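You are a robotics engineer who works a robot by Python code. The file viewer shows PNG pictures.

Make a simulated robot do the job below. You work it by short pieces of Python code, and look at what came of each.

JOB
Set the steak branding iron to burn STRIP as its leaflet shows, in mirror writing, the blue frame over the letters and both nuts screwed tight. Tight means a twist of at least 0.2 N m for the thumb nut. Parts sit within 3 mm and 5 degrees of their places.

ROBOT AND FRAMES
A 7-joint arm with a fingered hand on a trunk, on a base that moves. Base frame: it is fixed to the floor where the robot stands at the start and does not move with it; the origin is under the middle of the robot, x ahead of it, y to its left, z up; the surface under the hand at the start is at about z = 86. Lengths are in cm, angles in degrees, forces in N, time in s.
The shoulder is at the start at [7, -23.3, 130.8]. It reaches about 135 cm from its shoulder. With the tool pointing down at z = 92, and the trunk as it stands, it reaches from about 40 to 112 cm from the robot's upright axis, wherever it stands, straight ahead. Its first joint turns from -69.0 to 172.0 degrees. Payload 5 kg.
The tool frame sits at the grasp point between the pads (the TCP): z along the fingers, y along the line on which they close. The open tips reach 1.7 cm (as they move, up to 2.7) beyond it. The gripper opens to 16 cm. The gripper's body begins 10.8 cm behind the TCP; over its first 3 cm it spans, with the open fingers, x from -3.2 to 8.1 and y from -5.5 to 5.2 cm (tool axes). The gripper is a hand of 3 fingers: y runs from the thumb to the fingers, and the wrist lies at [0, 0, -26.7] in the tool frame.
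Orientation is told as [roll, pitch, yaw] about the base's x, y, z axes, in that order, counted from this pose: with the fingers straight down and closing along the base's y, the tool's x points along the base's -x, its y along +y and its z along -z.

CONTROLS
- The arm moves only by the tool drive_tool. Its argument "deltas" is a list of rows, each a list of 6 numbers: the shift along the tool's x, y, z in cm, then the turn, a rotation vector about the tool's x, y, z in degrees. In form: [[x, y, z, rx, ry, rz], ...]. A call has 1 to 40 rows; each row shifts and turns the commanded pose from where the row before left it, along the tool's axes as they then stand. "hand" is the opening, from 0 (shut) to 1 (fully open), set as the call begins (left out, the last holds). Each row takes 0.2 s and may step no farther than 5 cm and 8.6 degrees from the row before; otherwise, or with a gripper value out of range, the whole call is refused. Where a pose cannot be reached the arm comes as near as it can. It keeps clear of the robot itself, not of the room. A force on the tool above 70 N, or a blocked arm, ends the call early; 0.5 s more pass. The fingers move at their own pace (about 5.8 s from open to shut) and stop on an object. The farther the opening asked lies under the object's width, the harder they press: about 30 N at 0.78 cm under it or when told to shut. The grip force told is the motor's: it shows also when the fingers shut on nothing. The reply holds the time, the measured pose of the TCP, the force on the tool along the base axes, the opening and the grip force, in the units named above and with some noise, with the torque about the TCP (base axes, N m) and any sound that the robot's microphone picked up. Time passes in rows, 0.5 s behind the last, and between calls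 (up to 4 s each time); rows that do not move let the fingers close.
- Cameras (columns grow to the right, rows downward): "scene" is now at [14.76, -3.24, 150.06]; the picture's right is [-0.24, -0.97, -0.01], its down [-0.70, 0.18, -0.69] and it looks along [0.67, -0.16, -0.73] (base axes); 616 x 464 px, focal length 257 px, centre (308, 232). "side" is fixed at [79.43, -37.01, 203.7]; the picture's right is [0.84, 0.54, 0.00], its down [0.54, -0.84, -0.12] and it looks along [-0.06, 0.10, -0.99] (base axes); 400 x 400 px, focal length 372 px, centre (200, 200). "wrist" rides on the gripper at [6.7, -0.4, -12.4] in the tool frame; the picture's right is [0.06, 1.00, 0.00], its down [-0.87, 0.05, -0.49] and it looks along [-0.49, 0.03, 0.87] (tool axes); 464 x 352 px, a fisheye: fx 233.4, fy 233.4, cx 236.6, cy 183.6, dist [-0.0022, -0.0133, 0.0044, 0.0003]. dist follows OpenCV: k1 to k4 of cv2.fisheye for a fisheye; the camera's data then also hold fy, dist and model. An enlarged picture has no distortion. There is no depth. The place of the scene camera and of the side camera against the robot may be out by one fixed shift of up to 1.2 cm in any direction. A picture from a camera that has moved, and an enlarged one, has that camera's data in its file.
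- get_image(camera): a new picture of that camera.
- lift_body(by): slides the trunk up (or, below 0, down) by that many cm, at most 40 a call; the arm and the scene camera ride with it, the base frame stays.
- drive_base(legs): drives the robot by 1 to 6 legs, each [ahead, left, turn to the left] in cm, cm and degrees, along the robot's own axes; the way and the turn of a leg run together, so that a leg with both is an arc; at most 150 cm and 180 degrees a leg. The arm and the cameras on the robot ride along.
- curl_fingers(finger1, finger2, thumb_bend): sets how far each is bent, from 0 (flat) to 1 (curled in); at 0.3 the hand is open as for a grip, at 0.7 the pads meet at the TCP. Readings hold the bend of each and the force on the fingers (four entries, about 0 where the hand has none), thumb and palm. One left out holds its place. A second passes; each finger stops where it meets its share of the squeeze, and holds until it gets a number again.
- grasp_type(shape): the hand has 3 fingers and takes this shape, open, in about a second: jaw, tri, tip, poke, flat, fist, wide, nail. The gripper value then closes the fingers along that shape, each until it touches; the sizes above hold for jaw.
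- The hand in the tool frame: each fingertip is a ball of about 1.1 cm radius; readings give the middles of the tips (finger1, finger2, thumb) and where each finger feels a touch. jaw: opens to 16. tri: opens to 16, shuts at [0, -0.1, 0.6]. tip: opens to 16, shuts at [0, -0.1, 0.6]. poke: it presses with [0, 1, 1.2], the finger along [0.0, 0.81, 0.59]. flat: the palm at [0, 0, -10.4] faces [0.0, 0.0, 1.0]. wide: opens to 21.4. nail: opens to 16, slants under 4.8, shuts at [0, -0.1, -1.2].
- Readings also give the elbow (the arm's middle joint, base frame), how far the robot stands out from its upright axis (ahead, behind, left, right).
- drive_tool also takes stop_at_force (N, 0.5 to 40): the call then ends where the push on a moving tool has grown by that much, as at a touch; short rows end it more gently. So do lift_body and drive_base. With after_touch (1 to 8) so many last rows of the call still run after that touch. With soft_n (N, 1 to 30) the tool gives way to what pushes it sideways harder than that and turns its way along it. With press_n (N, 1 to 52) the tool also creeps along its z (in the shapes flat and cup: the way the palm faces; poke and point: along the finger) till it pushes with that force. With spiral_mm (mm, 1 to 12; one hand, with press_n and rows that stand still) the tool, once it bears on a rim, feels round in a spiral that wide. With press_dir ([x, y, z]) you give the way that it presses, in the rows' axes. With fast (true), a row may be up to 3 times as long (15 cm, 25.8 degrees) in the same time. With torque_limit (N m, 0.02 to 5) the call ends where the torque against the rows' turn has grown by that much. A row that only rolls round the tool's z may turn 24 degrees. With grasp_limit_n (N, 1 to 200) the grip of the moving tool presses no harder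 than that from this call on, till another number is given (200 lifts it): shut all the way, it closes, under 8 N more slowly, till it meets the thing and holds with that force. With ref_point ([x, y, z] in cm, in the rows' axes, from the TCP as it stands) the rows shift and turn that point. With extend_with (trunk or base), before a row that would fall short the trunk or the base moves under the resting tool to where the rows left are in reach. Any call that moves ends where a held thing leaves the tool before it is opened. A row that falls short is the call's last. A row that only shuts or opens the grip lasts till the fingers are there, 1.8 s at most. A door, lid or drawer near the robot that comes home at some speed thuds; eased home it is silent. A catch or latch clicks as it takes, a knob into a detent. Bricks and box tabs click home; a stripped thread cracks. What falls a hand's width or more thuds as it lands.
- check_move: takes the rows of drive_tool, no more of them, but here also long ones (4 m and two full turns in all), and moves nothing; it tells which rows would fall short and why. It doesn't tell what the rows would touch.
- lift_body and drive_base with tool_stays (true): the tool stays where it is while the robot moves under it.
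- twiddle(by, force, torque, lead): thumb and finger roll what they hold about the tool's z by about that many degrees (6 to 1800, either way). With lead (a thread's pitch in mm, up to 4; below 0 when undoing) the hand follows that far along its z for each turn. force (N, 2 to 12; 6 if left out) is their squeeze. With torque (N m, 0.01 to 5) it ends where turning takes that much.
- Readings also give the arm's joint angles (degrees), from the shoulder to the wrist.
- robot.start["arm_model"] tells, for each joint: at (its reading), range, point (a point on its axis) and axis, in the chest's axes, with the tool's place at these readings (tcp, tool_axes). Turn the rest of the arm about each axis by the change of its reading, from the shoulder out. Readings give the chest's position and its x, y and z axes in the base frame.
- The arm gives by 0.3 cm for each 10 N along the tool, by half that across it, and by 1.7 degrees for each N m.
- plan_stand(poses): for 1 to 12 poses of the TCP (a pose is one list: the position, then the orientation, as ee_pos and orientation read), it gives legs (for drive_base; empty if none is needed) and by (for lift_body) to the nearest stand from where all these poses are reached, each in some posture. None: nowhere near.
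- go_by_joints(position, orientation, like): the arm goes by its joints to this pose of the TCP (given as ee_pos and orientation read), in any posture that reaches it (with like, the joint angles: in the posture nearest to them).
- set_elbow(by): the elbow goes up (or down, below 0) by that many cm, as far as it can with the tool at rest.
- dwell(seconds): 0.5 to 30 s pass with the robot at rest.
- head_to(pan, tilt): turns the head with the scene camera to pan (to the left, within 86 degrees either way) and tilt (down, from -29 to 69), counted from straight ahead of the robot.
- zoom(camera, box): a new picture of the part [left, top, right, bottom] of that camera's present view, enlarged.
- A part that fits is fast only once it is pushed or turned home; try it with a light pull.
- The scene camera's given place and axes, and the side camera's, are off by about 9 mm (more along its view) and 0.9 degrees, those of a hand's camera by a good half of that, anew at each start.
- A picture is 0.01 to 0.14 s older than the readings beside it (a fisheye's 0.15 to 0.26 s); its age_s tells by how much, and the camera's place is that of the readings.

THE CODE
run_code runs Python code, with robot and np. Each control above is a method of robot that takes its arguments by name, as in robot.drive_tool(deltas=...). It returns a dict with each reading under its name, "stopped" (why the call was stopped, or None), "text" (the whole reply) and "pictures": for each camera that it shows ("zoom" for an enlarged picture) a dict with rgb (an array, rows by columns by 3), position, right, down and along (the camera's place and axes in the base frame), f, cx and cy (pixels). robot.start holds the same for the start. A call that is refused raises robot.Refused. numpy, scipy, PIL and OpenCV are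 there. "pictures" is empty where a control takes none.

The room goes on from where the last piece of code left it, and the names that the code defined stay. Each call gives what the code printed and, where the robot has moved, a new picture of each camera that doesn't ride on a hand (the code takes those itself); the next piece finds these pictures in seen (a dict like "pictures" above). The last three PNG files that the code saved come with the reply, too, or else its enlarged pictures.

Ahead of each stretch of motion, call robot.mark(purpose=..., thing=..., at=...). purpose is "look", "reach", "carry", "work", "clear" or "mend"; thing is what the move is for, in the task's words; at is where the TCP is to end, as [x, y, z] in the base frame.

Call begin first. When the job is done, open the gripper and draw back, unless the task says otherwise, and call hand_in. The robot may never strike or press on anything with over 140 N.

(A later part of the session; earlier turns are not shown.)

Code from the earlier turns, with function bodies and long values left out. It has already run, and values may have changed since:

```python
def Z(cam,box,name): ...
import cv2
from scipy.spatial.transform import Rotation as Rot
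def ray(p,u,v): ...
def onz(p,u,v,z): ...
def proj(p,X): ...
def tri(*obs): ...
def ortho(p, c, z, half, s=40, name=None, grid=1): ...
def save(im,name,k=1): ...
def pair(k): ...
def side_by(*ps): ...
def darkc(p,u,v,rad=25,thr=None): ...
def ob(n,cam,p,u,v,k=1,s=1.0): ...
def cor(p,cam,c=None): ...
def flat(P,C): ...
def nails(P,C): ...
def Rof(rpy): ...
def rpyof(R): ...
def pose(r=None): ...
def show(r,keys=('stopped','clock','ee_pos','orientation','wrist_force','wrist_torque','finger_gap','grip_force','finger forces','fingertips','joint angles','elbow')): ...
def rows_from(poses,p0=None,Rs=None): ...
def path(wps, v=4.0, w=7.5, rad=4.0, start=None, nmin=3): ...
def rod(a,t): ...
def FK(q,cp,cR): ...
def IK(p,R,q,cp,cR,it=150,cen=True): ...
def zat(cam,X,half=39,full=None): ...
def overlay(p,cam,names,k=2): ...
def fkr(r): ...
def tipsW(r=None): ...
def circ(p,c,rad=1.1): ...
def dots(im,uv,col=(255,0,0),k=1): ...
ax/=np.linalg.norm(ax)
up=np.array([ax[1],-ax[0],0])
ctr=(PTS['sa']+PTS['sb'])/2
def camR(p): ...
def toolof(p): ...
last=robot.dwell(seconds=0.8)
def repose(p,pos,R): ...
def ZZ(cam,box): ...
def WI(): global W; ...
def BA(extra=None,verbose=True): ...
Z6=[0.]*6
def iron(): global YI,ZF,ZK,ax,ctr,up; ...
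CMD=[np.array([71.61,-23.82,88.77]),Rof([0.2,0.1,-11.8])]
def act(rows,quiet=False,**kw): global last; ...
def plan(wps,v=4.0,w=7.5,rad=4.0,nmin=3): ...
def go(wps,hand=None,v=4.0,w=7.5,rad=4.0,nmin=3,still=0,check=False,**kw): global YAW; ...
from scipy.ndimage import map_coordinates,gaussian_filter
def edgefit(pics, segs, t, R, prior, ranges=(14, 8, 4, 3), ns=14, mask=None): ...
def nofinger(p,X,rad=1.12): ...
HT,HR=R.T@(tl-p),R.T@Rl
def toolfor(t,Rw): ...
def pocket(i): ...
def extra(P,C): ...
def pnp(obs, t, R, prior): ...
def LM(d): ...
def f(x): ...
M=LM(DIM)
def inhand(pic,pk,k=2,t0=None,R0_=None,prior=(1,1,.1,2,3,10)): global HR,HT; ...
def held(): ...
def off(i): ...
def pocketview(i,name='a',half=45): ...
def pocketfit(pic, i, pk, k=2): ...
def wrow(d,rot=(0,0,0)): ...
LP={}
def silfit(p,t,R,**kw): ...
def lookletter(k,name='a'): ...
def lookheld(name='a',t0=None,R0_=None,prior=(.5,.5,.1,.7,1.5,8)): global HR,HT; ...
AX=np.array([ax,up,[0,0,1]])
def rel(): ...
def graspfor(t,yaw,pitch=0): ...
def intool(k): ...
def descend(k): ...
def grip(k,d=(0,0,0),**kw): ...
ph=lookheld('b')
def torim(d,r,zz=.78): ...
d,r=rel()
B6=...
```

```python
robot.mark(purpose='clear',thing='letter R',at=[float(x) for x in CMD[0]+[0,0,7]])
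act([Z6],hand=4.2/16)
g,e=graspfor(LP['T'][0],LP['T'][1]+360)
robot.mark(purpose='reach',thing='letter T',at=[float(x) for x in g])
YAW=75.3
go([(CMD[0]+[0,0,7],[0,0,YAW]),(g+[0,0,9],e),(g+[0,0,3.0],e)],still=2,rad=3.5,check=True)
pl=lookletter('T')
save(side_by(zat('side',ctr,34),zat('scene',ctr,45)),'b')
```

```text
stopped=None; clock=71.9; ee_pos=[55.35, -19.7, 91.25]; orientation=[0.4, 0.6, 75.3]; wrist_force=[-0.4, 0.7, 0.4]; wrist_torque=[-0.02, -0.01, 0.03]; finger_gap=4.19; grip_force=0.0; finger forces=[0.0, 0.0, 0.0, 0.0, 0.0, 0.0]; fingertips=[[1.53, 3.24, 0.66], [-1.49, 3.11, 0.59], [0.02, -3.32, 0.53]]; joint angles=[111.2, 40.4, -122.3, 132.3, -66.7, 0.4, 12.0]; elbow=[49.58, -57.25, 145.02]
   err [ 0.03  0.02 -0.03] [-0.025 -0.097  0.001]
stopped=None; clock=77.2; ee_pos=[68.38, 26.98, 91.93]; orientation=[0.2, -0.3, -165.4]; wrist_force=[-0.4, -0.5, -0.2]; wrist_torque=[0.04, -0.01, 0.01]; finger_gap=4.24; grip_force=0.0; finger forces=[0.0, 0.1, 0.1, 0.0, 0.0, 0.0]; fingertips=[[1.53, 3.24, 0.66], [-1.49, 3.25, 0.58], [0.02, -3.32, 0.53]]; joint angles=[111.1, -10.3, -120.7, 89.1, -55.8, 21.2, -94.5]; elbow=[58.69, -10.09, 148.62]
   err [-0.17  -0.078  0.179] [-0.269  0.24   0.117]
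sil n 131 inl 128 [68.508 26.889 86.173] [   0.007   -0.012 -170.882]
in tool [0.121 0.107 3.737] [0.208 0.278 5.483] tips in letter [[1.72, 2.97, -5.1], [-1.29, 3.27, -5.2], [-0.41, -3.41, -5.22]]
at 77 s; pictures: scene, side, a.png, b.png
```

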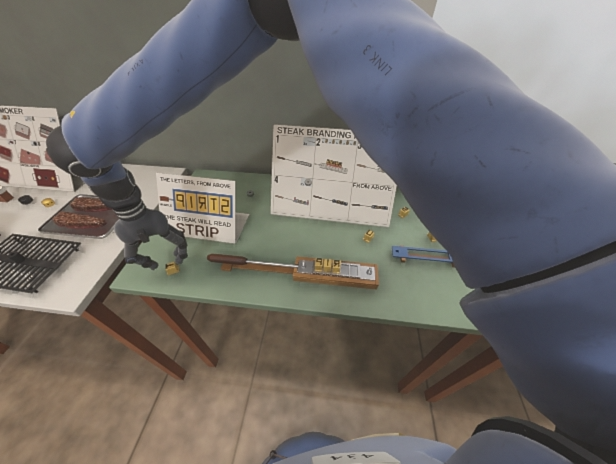

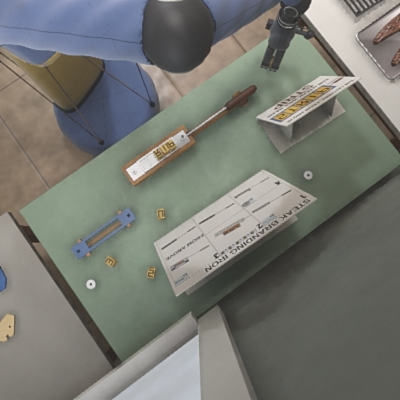

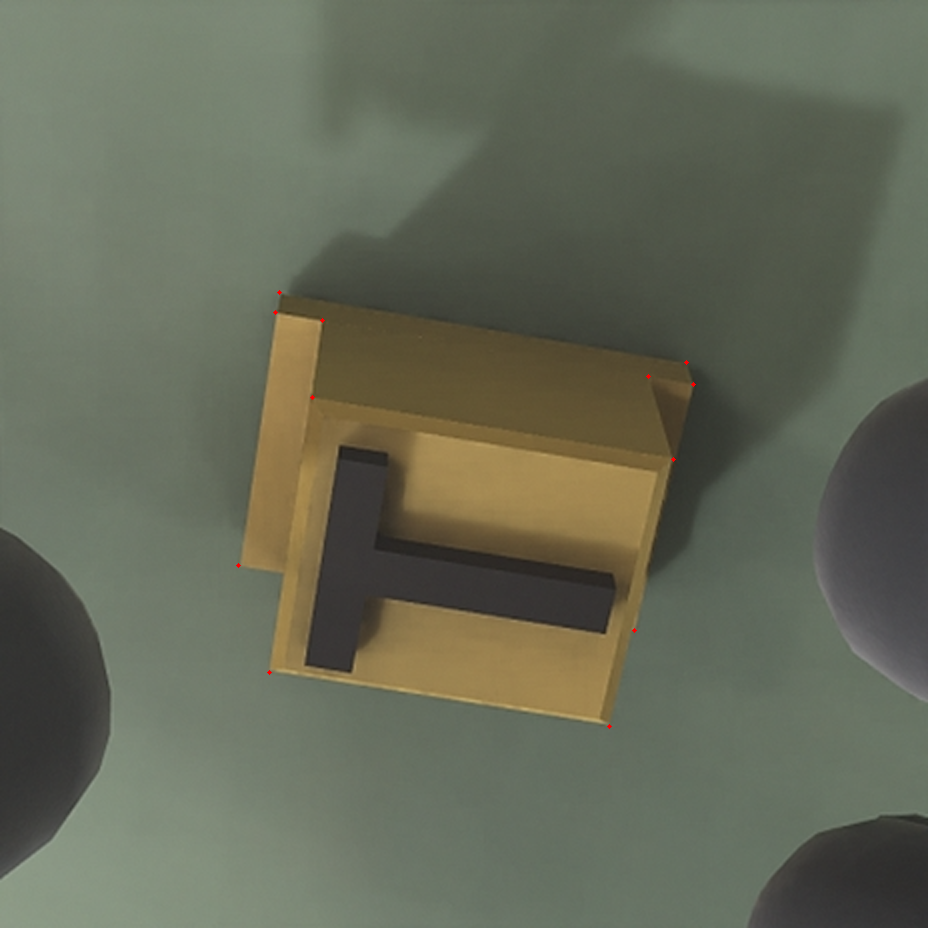

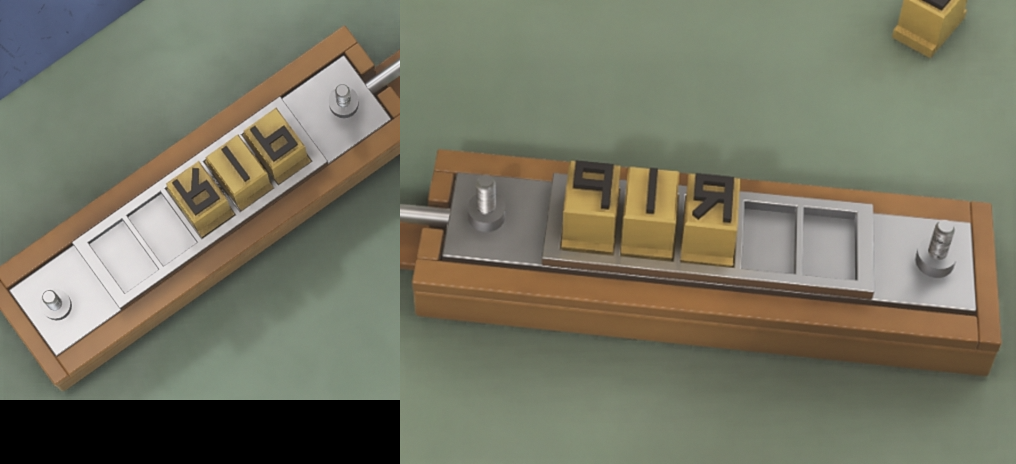

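```python
def grip(k,d=(0,0,0),**kw):
    pp,RR=pose();h0=RR.T@(LP[k][0]-pp)-np.array(d);r0=RR.T@Rof([0,0,LP[k][1]])
    act([list(d)+[0,0,0]]+[Z6]*10,hand=0.,grasp_limit_n=10);print(last.get('touch'))
    pp,RR=pose()
    return lookheld('b',t0=pp+RR@h0,R0_=RR@r0,**kw)
d=descend('T');print(d)
if abs(d[0])<.22 and abs(d[1])<.3 and abs(d[2])<.25: ph=grip('T',d*(np.abs(d)>.06))
```

```text
stopped=None; clock=78.6; ee_pos=[68.51, 27.02, 88.57]; orientation=[0.2, -0.3, -165.4]; wrist_force=[0.6, -0.1, 0.2]; wrist_torque=[0.0, -0.02, 0.02]; finger_gap=4.24; grip_force=0.1; finger forces=[0.1, 0.1, 0.0, 0.0, 0.0, 0.0]; fingertips=[[1.53, 3.24, 0.66], [-1.49, 3.25, 0.58], [0.02, -3.32, 0.53]]; joint angles=[108.7, -11.0, -122.1, 88.0, -54.9, 19.5, -94.8]; elbow=[59.59, -9.47, 146.42]
   err [-0.154 -0.039 -0.014] [-0.269  0.24   0.117]
sil n 135 inl 127 [68.531 26.994 86.087] [   0.011   -0.019 -170.833]
in tool [0.016 0.029 0.463] [0.204 0.271 5.434] tips in letter [[1.81, 3.05, -1.83], [-1.2, 3.35, -1.92], [-0.31, -3.33, -1.94]]
[ 0.006 -0.051 -0.107]
stopped=None; clock=81.3; ee_pos=[68.54, 27.06, 88.59]; orientation=[0.2, -0.3, -165.4]; wrist_force=[0.4, 0.4, -1.3]; wrist_torque=[0.0, 0.01, 0.01]; finger_gap=2.16; grip_force=9.5; finger forces=[4.1, 3.8, 0.0, 0.1, 7.4, 0.0]; fingertips=[[1.54, 2.07, 0.59], [-1.5, 2.21, 0.56], [0.01, -2.09, 0.48]]; joint angles=[108.7, -11.0, -122.1, 87.9, -55.0, 19.5, -94.8]; elbow=[59.59, -9.47, 146.42]
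   err [-0.124  0.001 -0.101] [-0.269  0.24   0.117]
[[0.84, 1.58, 0.62], [-1.29, 1.39, 0.63], [-0.09, -1.15, 0.5]]
sil n 89 inl 87 [68.485 26.908 86.032] [   0.013    0.024 -171.977]
in hand [-0.078  0.124  2.559] [0.202 0.312 6.577] tips [[1.84, 1.74, -1.97], [-1.16, 2.23, -2.01], [-0.16, -2.22, -2.07]]
at 81 s; pictures: scene, side, a.png, b.png
```

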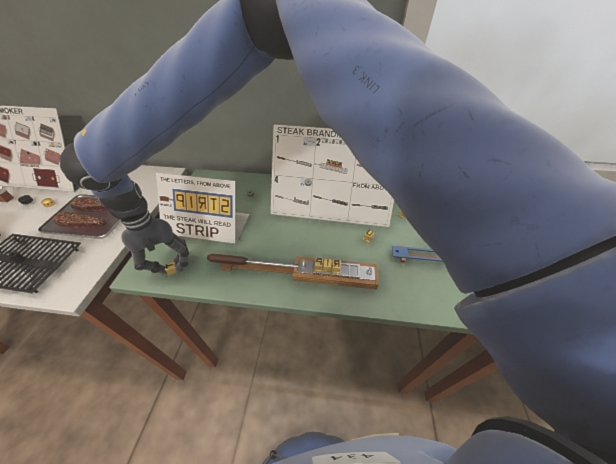

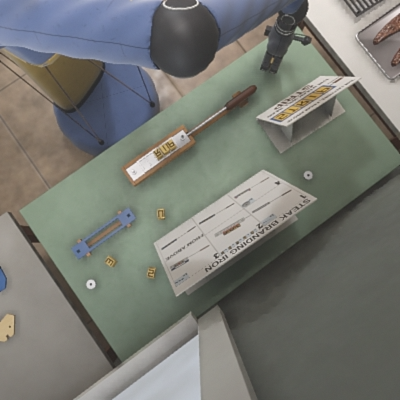

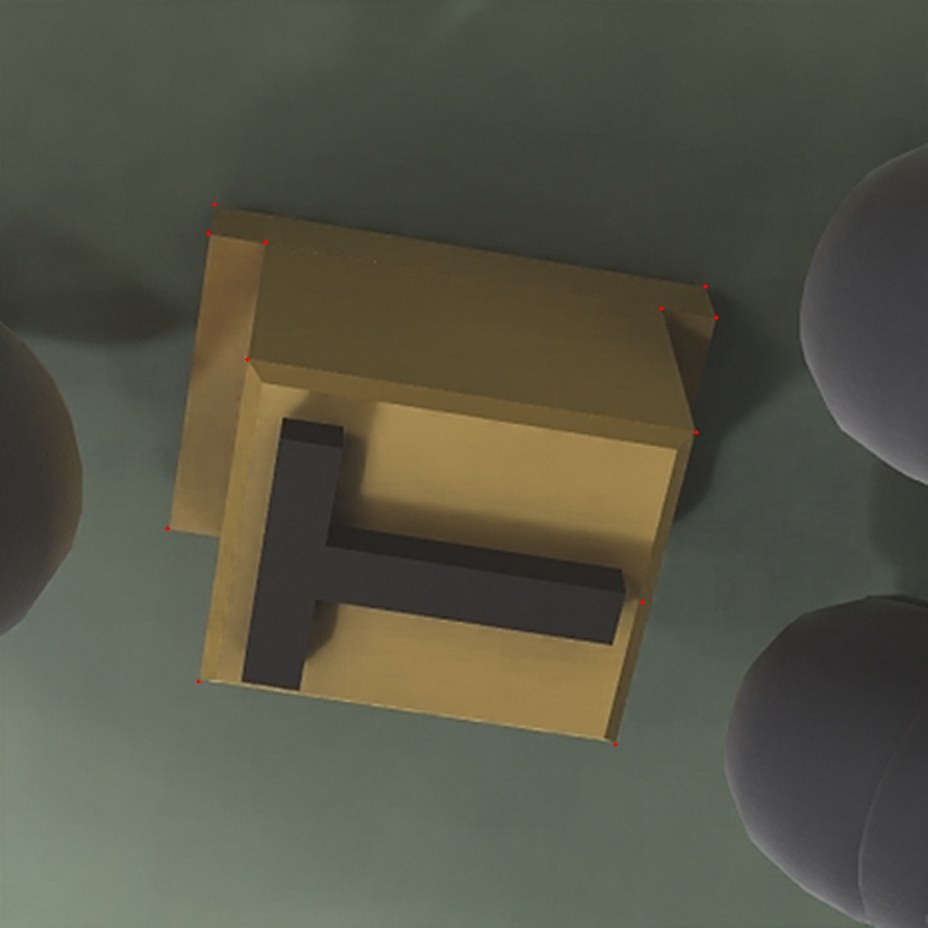

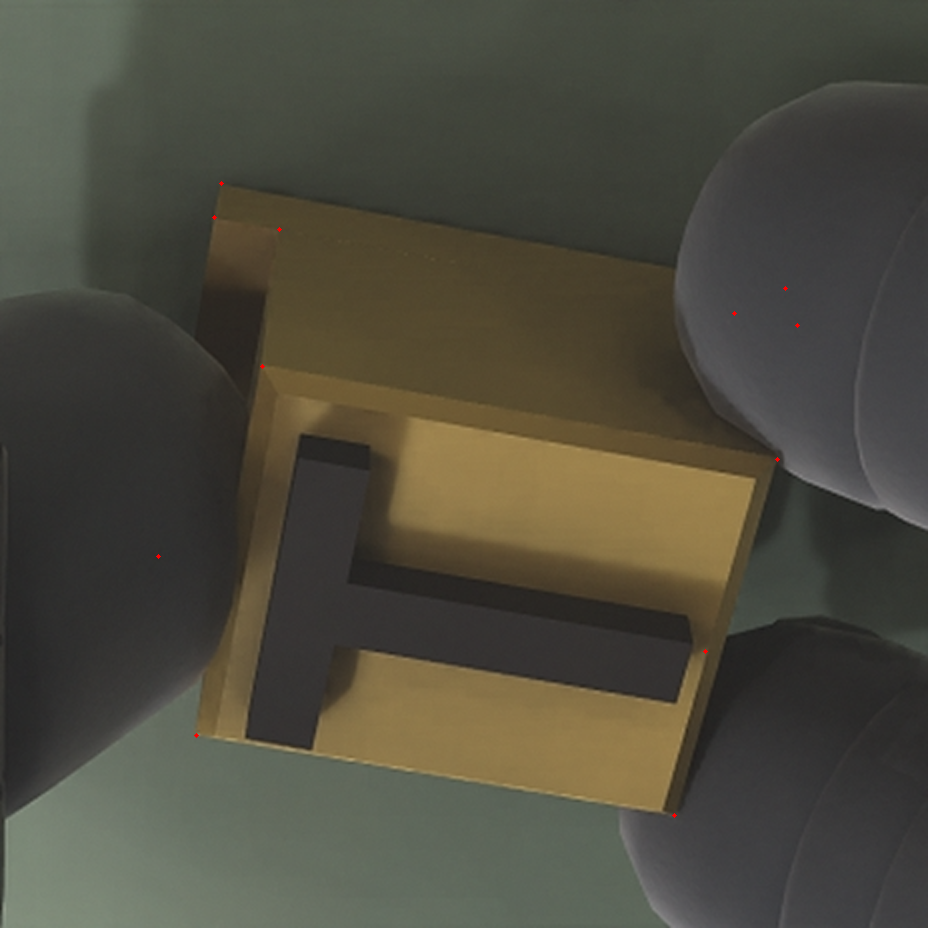

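```python
last=robot.dwell(seconds=1.0);show(last);print(last.get('touch'));ph=lookheld('b')
```

```text
stopped=None; clock=82.3; ee_pos=[68.54, 27.06, 88.59]; orientation=[0.2, -0.3, -165.4]; wrist_force=[0.2, -0.5, -0.3]; wrist_torque=[-0.01, 0.0, 0.04]; finger_gap=2.16; grip_force=10.0; finger forces=[4.1, 4.0, 0.0, 0.1, 7.6, 0.0]; fingertips=[[1.54, 2.07, 0.59], [-1.5, 2.21, 0.56], [-0.05, -2.11, 0.45]]; joint angles=[108.7, -11.0, -122.1, 87.9, -55.0, 19.5, -94.8]; elbow=[59.59, -9.47, 146.42]
[[0.79, 1.64, 0.67], [-1.29, 1.44, 0.56], [-0.12, -1.0, 0.48]]
sil n 89 inl 88 [68.483 26.905 86.047] [   0.064   -0.1   -172.123]
in hand [-0.081  0.127  2.544] [0.159 0.185 6.724] tips [[1.84, 1.73, -1.95], [-1.16, 2.23, -1.99], [-0.22, -2.23, -2.09]]
at 82 s; pictures: scene, side, b.png
```

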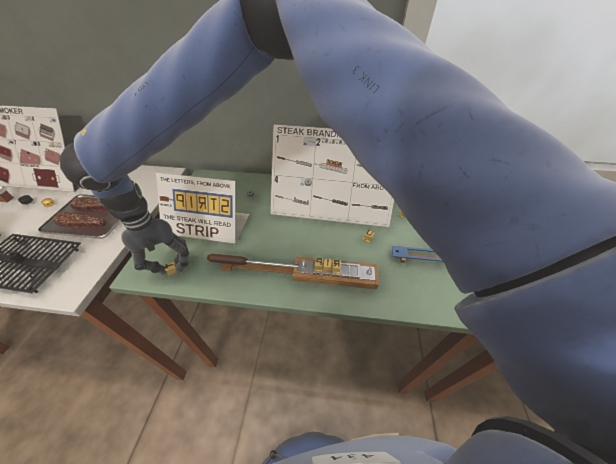

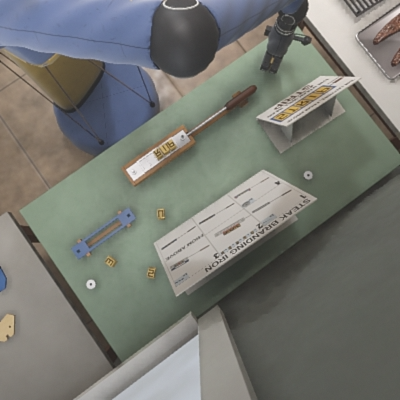

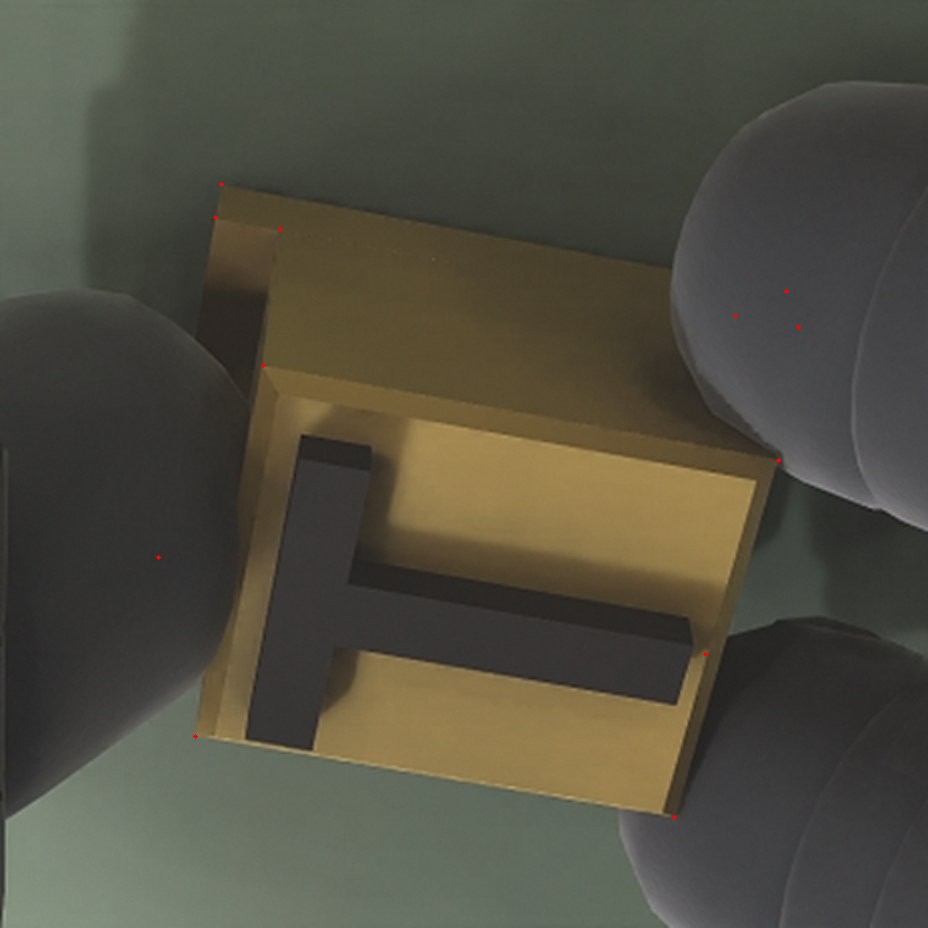

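```python
tp,te=toolfor(pocket(3),Rof([0,0,YI+.3]));print(tp,te)
robot.mark(purpose='carry',thing='letter T',at=[float(x) for x in tp])
tp=tp-0.12*ax+0.2*up
go([(CMD[0]+[0,0,9],[0,0,YAW]),(tp-0.5*ax+[0,0,7.5],te),(tp+[0,0,1.35],te)],still=2,rad=3.0,check=True)
ph=lookheld('b');off(3);B6=pocketview(3,half=50)
```

```text
[ 54.271 -21.873  91.425] [ 0.148 -0.193 75.638]
stopped=None; clock=87.8; ee_pos=[54.46, -22.18, 92.8]; orientation=[0.3, -0.1, 75.7]; wrist_force=[0.5, 0.3, -0.8]; wrist_torque=[0.0, 0.0, 0.01]; finger_gap=1.88; grip_force=10.1; finger forces=[2.4, 7.6, 0.0, 0.0, 8.1, 0.0]; fingertips=[[1.48, 1.59, 0.45], [-1.5, 2.21, 0.56], [-0.02, -1.84, 0.36]]; joint angles=[113.2, 44.5, -122.8, 134.3, -67.3, 1.0, 9.7]; elbow=[46.61, -60.06, 145.57]
   err [ 0.047 -0.122  0.025] [-0.053  0.171  0.062]
sil n 49 inl 30 [ 54.255 -21.995  90.362] [-0.317  1.083 63.343]
in hand [-0.125  0.231  2.44 ] [ 0.509  1.181 12.357] tips [[1.9, 0.96, -1.96], [-0.88, 2.21, -1.92], [-0.3, -2.07, -2.06]]
letter-pocket (ax,up,z) [-0.191  0.174  1.48 ] [-0.317  1.083 -5.272]
pocket 1 -1 1 176 927; pocket 2 -1 -1 610 756; pocket 2 -1 1 221 685; pocket 2 1 1 181 903; pocket 3 -1 -1 688 488; pocket 3 -1 1 272 407; pocket 3 1 -1 617 730; pocket 3 1 1 226 658; pocket 4 -1 -1 779 179; pocket 4 -1 1 331 84; pocket 4 1 -1 697 458; pocket 4 1 1 278 376; bl 271 409; br 686 528; fl 267 436; fr 696 558; il 316 449; ir 650 545; t1 308 558; t2 686 663; t3 577 920; t4 224 830; gl 195 686; gr 599 794;
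at 88 s; pictures: scene, side, b.png, a.png
```

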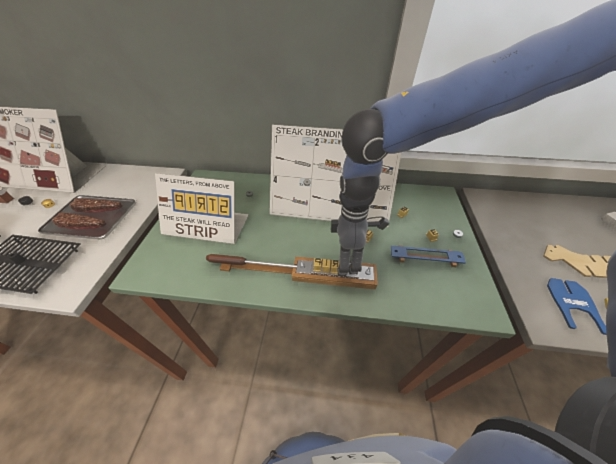

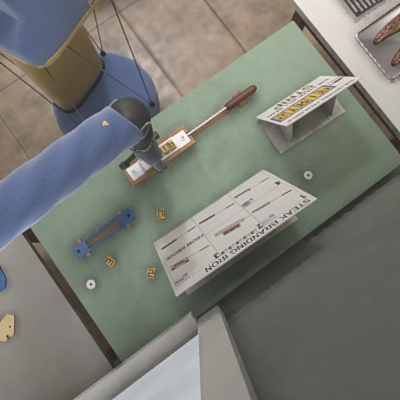

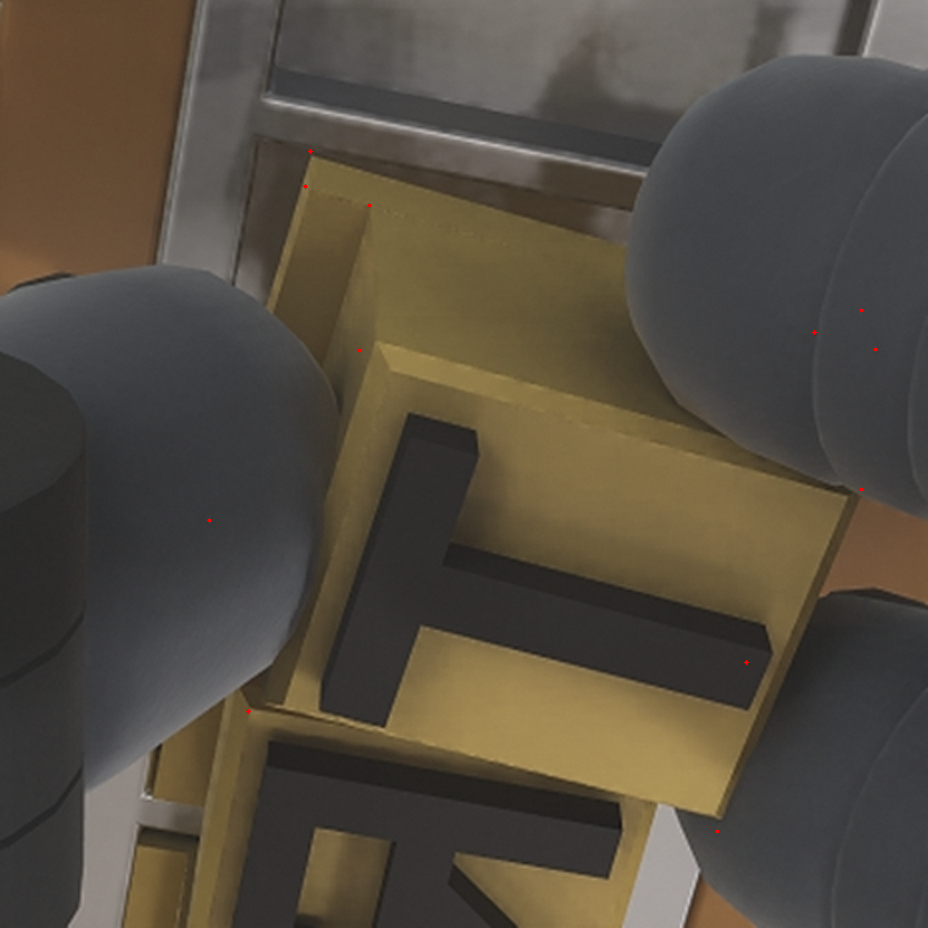

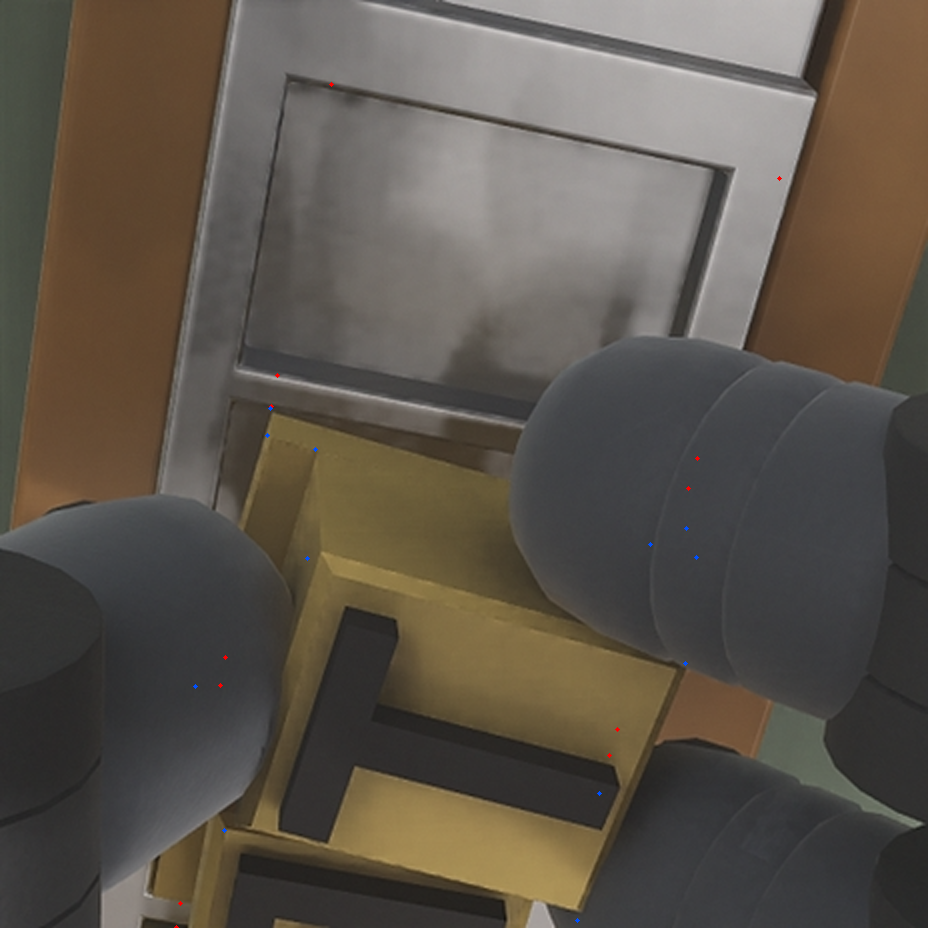

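```python
print(last.get('touch'))
tl,Rl=inhand(ph,dict(bl=(311,155),fl=(305,186),il=(367,207),t1=(381,341),t2=(858,489),t3=(721,819),t4=(262,704)),t0=HT,R0_=HR,prior=(1,1,.2,10,10,10))
def ov(p,cam,t,R,k=2):
    im=cv2.resize(p['rgb'],None,fx=k,fy=k,interpolation=cv2.INTER_CUBIC)
    im=np.clip(im.astype(float)+1.5*(im-gaussian_filter(im.astype(float),(6,6,0))),0,255).astype(np.uint8)
    for n in M:
        u,v=proj(cor(p,cam),t+R@M[n])[0]*k;cv2.circle(im,(int(u),int(v)),1,(255,0,0),-1)
    return im
save(ov(ph,'wrist',tl,Rl),'a')
save(side_by(ov(zat('side',tl,20),'side',tl,Rl,1.5),ov(zat('scene',tl,25),'scene',tl,Rl,1.3)),'b')
tk,Rk=pocketfit(B6,3,{(3,-1,1):(230,398),(4,-1,-1):(736,167),(4,-1,1):(287,73),(4,1,1):(236,367)})
d,r=rel()
```

```text
[[0.62, 1.41, 0.5], [-1.29, 1.39, 0.65], [-0.22, -0.97, 0.48]]
pnp res [-1.6 -0.2  1.4  1.2  1.8 -0.  -0.9  2.2  2.9 -3.  -2.5  0.3 -1.2 -0.5]
letter [ 54.337 -21.887  90.089] [-2.68  -0.273 62.071] in hand [-0.249  0.178  2.712] [ 3.01   0.111 13.631]
pnp res [ 0.3 -0.1  0.2  0.2 -0.4  0.1 -0.  -0.3]
pocket shift [-0.012  0.332  0.002] [-0.027 -0.03   0.1  ]
rel (ax,up,z) [-0.05  -0.122  1.205] rot [-0.884 -2.515 -6.65 ]
at 88 s; pictures: a.png, b.png
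```

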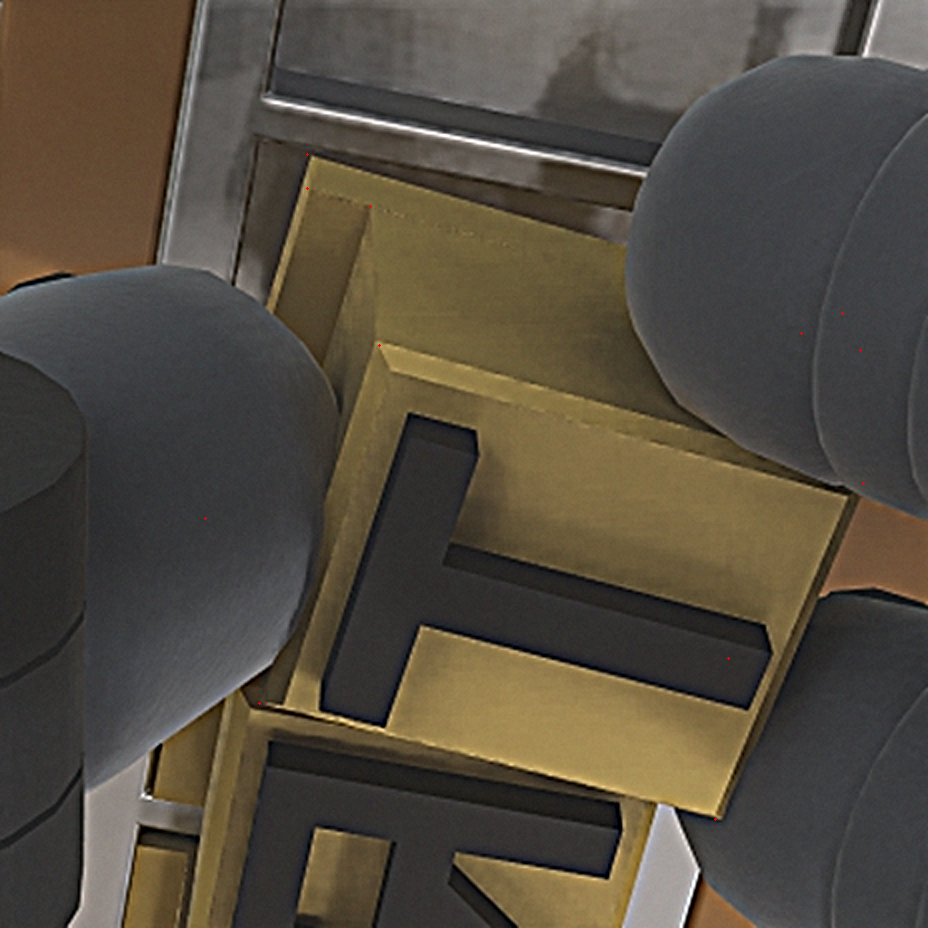

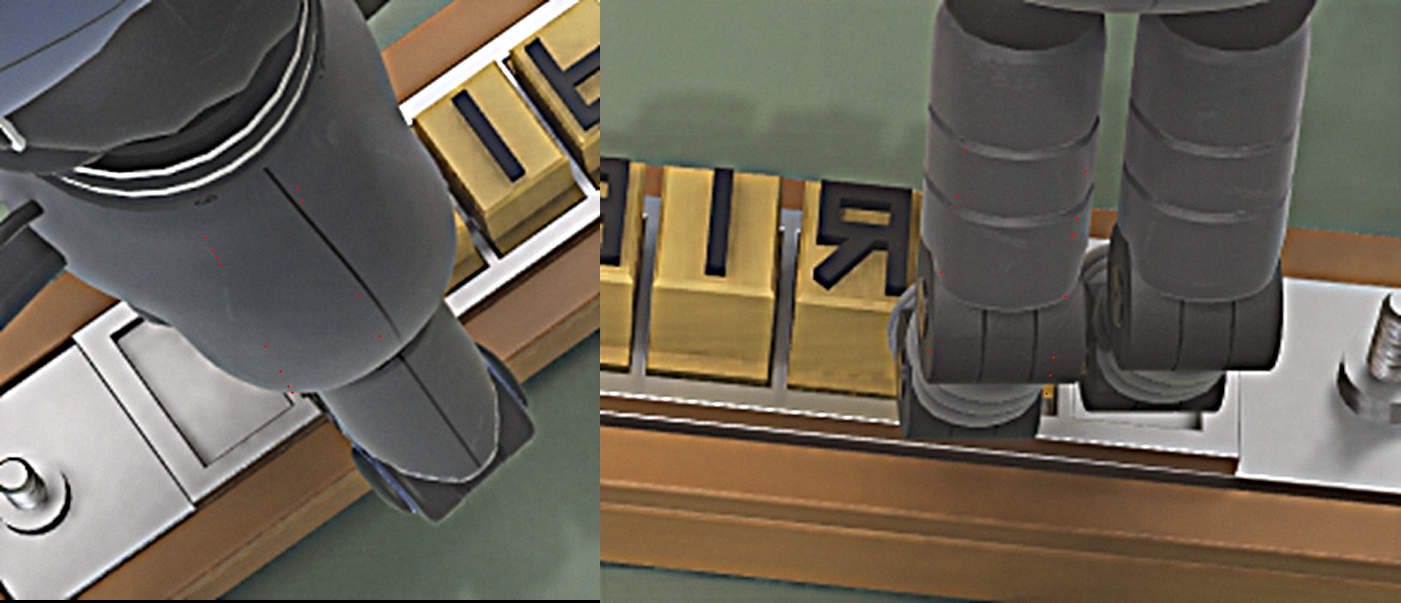

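```python
tl,Rl=inhand(ph,dict(bl=(311,155),fl=(308,188),il=(369,207),t1=(381,341),t2=(865,476),t3=(721,819),t4=(263,704)),t0=HT,R0_=HR,prior=(1,1,.2,10,10,10))
d,r=rel()
def correct(d,r,goal,n=3,still=2):
    # move so that the held foot goes from d to goal (ax,up,z) and its turn r vanishes
    tl,_=held();pp,_=pose();Rr=Rot.from_rotvec(np.radians(-r));p0,R0c=CMD[0].copy(),CMD[1].copy();mv=AX.T@(np.array(goal)-d);P=[]
    for i in range(1,n+1):
        s=min(1,i/max(1,n-1));Q=Rot.from_rotvec(np.radians(-r)*s).as_matrix()
        P.append((p0+(Q@(pp-tl)-(pp-tl))+mv*[s,s,i/n],Q@R0c))
    act(rows_from(P,p0,R0c)+[Z6]*still)
correct(d,r,[-0.03,-0.02,.8],n=4)
ph=lookheld('b',prior=(.5,.5,.1,2,2,8));B6=pocketview(3,half=50)
```

```text
pnp res [-1.3  0.4  0.2  0.3  1.2 -0.1 -0.7  0.2  0.9  0.6  0.1 -0.6 -0.3 -0.8]
letter [ 54.322 -21.888  90.115] [-2.462 -0.843 62.477] in hand [-0.244  0.192  2.686] [ 2.858 -0.49  13.236]
rel (ax,up,z) [-0.056 -0.136  1.231] rot [-0.266 -2.554 -6.256]
stopped=None; clock=89.1; ee_pos=[54.71, -22.04, 92.36]; orientation=[2.8, -0.1, 82.0]; wrist_force=[0.2, 0.1, -1.4]; wrist_torque=[0.02, -0.01, 0.0]; finger_gap=1.84; grip_force=10.3; finger forces=[2.1, 7.6, 0.0, 0.0, 7.9, 0.0]; fingertips=[[1.48, 1.59, 0.45], [-1.5, 2.21, 0.56], [-0.02, -1.84, 0.36]]; joint angles=[112.6, 44.0, -122.7, 132.3, -67.3, 3.7, 1.9]; elbow=[47.18, -60.3, 145.17]
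   err [0.028 0.025 0.027] [0.155 0.075 0.108]
sil n 57 inl 48 [ 54.411 -21.813  89.772] [-0.44   2.563 68.844]
in hand [-0.179  0.201  2.601] [ 2.942  2.381 13.207] tips [[2.01, 0.85, -2.13], [-0.75, 2.14, -2.19], [-0.23, -2.15, -2.13]]
pocket 2 -1 -1 552 792; pocket 2 -1 1 167 689; pocket 2 1 1 99 909; pocket 3 -1 -1 663 529; pocket 3 -1 1 254 408; pocket 3 1 -1 563 766; pocket 3 1 1 176 661; pocket 4 -1 -1 791 227; pocket 4 -1 1 355 83; pocket 4 1 -1 675 500; pocket 4 1 1 264 377; bl 225 427; br 630 544; fl 225 456; fr 643 574; il 272 469; ir 599 562; t1 276 585; t2 643 685; t3 532 932; t4 189 848; gl 150 701; gr 544 802;
at 89 s; pictures: scene, side, b.png, a.png
```

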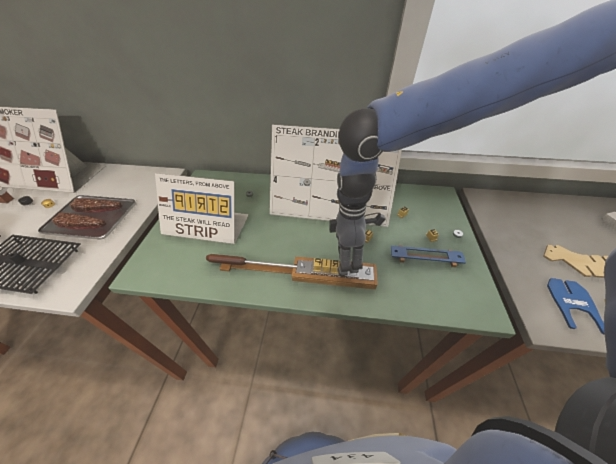

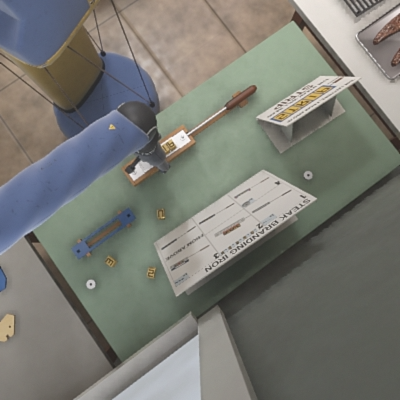

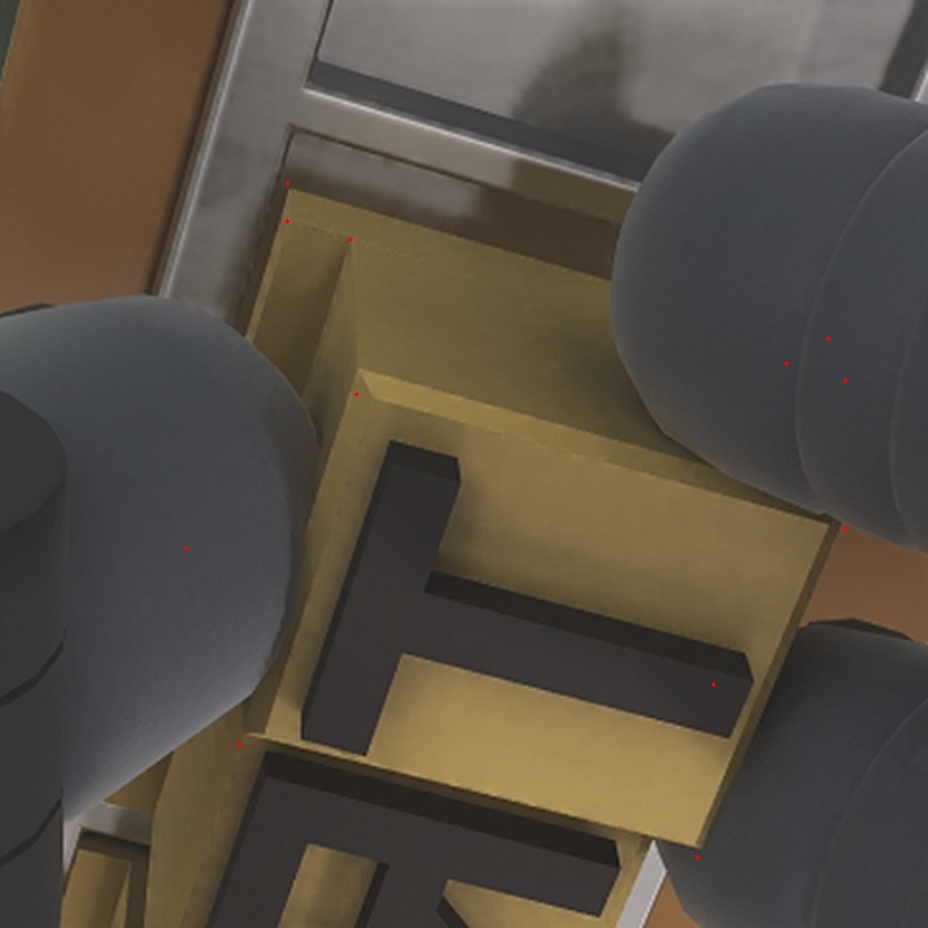

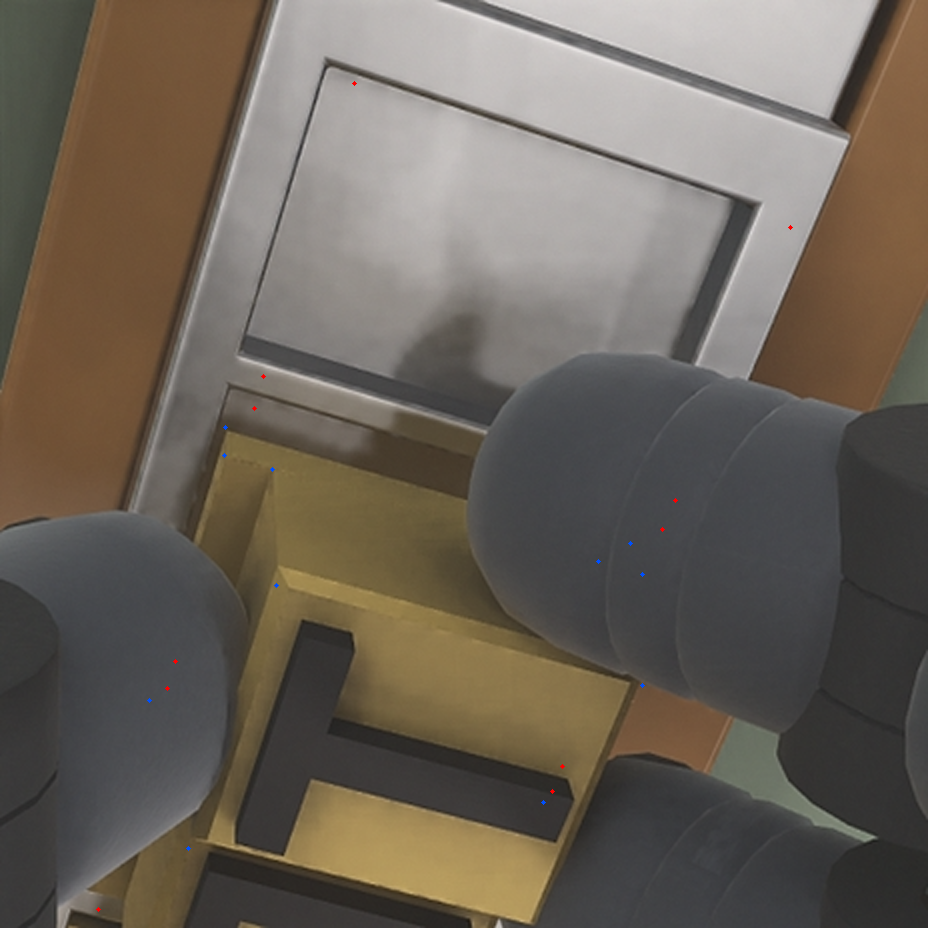

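```python
tl,Rl=inhand(ph,dict(bl=(289,186),fl=(287,219),il=(349,239),t1=(361,369),t2=(847,505),t3=(700,848),t4=(244,733)),t0=np.array([-.24,.19,2.68]),R0_=HR,prior=(1,1,.2,10,10,10))
tk,Rk=pocketfit(B6,3,{(3,-1,1):(229,384),(4,-1,-1):(762,204),(4,-1,1):(326,58),(4,1,1):(237,354)})
d,r=rel()
correct(d,r*[.6,.6,1],[-0.01,-0.02,.7],n=1)
B6=pocketview(3,half=50)
```

```text
pnp res [-1.   0.6  0.3  0.2  0.8 -0.7 -0.   0.3  0.   0.4  0.6 -0.3 -0.7 -0.5]
letter [ 54.426 -21.742  89.704] [-0.187 -0.725 68.644] in hand [-0.251  0.192  2.669] [ 3.069 -0.926 13.34 ]
pnp res [-0.6  0.4  0.1 -0.3  0.2  0.4  0.2 -0.5]
pocket shift [-0.08   0.235 -0.133] [ 0.017 -0.011 -0.027]
rel (ax,up,z) [0.186 0.006 0.955] rot [ 0.59  -0.45   0.056]
stopped=None; clock=89.8; ee_pos=[54.43, -22.09, 92.11]; orientation=[2.9, 0.5, 82.0]; wrist_force=[0.1, -0.3, -1.7]; wrist_torque=[-0.02, 0.02, -0.02]; finger_gap=1.84; grip_force=10.2; finger forces=[2.1, 7.6, 0.0, 0.0, 7.9, 0.0]; fingertips=[[1.48, 1.59, 0.45], [-1.5, 2.21, 0.56], [-0.02, -1.84, 0.36]]; joint angles=[112.4, 43.9, -122.9, 132.4, -67.5, 3.4, 2.1]; elbow=[47.57, -59.78, 145.07]
   err [-0.168  0.131  0.032] [-0.071 -0.011  0.163]
pocket 1 -1 1 72 914; pocket 2 -1 -1 542 769; pocket 2 -1 1 148 665; pocket 2 1 1 80 889; pocket 3 -1 -1 652 501; pocket 3 -1 1 234 379; pocket 3 1 -1 552 743; pocket 3 1 1 156 637; pocket 4 -1 -1 779 194; pocket 4 -1 1 333 48; pocket 4 1 -1 664 472; pocket 4 1 1 243 347; bl 241 378; br 646 496; fl 241 402; fr 659 523; il 289 416; ir 615 511; t1 297 516; t2 664 619; t3 554 877; t4 207 790; gl 165 654; gr 561 759;
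at 90 s; pictures: scene, side, a.png
```

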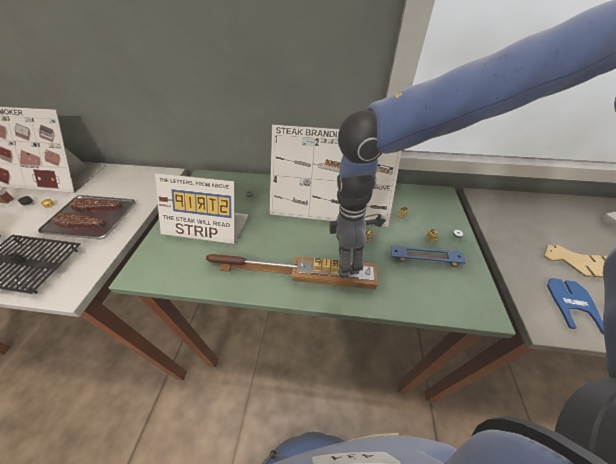

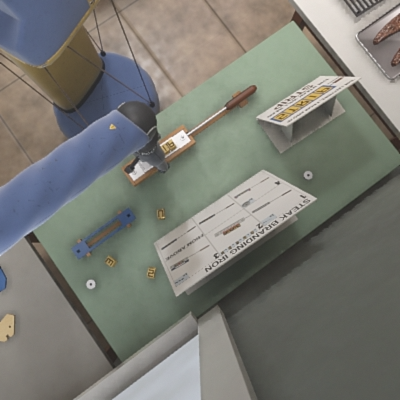

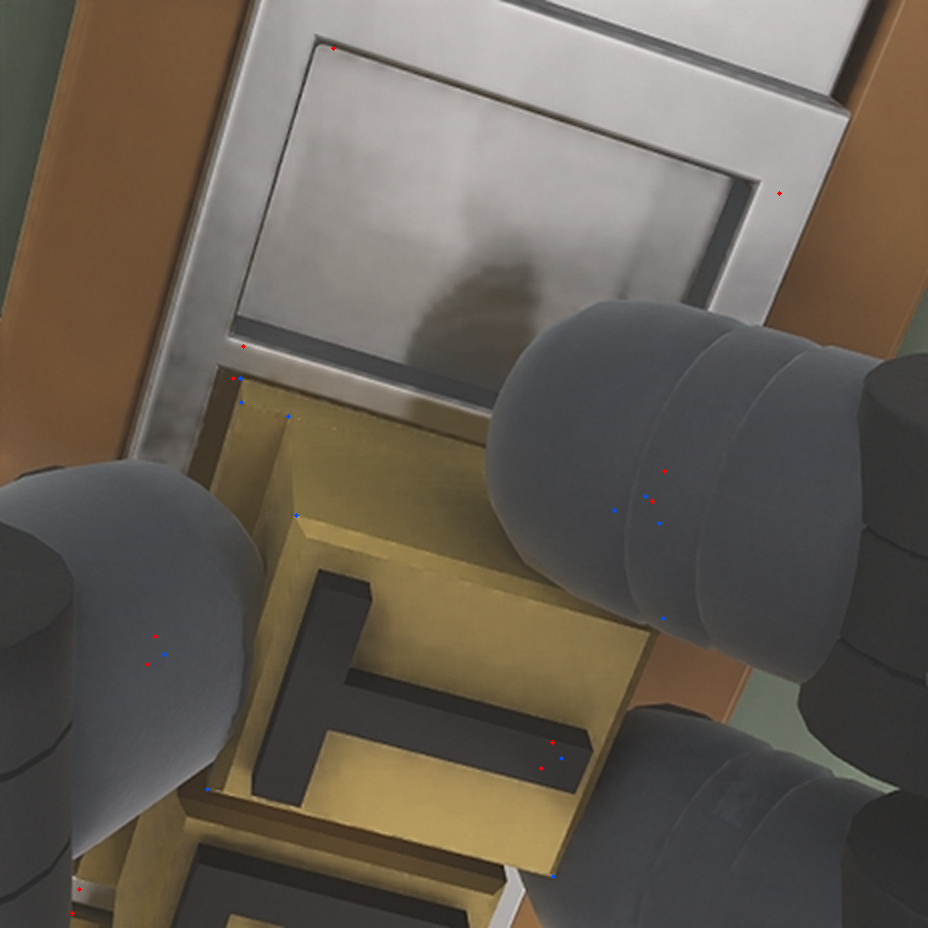

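```python
tk,Rk=pocketfit(B6,3,{(3,-1,1):(219,365),(4,-1,-1):(761,181),(4,-1,1):(316,35),(4,1,1):(228,335)})
d,r=rel()
act([wrow(-ax*d[0]*.5-up*d[1]),Z6,Z6])
B7=pocketview(3,half=50,name='b')
```

```text
pnp res [-0.3  0.5  0.1 -0.1  0.2  0.2 -0.  -0.6]
pocket shift [-0.032  0.128 -0.107] [ 0.005 -0.01   0.057]
rel (ax,up,z) [-0.039 -0.128  0.677] rot [ 0.016 -0.256 -0.028]
stopped=None; clock=90.5; ee_pos=[54.68, -22.15, 92.19]; orientation=[2.9, 0.5, 82.0]; wrist_force=[0.9, 0.1, -1.5]; wrist_torque=[0.02, 0.01, 0.01]; finger_gap=1.84; grip_force=10.2; finger forces=[2.2, 7.6, 0.0, 0.1, 7.9, 0.0]; fingertips=[[1.48, 1.59, 0.45], [-1.5, 2.21, 0.56], [-0.02, -1.84, 0.36]]; joint angles=[112.4, 43.8, -122.8, 132.2, -67.5, 3.6, 1.9]; elbow=[46.97, -59.85, 144.95]
   err [-0.045  0.1    0.112] [-0.071 -0.011  0.163]
pocket 1 -1 1 83 917; pocket 2 -1 -1 549 773; pocket 2 -1 1 159 670; pocket 2 1 1 90 893; pocket 3 -1 -1 661 508; pocket 3 -1 1 247 387; pocket 3 1 -1 560 747; pocket 3 1 1 168 642; pocket 4 -1 -1 789 204; pocket 4 -1 1 349 59; pocket 4 1 -1 673 479; pocket 4 1 1 257 355; bl 221 384; br 625 502; fl 221 408; fr 638 529; il 269 422; ir 594 516; t1 277 521; t2 643 624; t3 533 882; t4 187 795; gl 145 659; gr 540 764;
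at 91 s; pictures: scene, side, b.png
```

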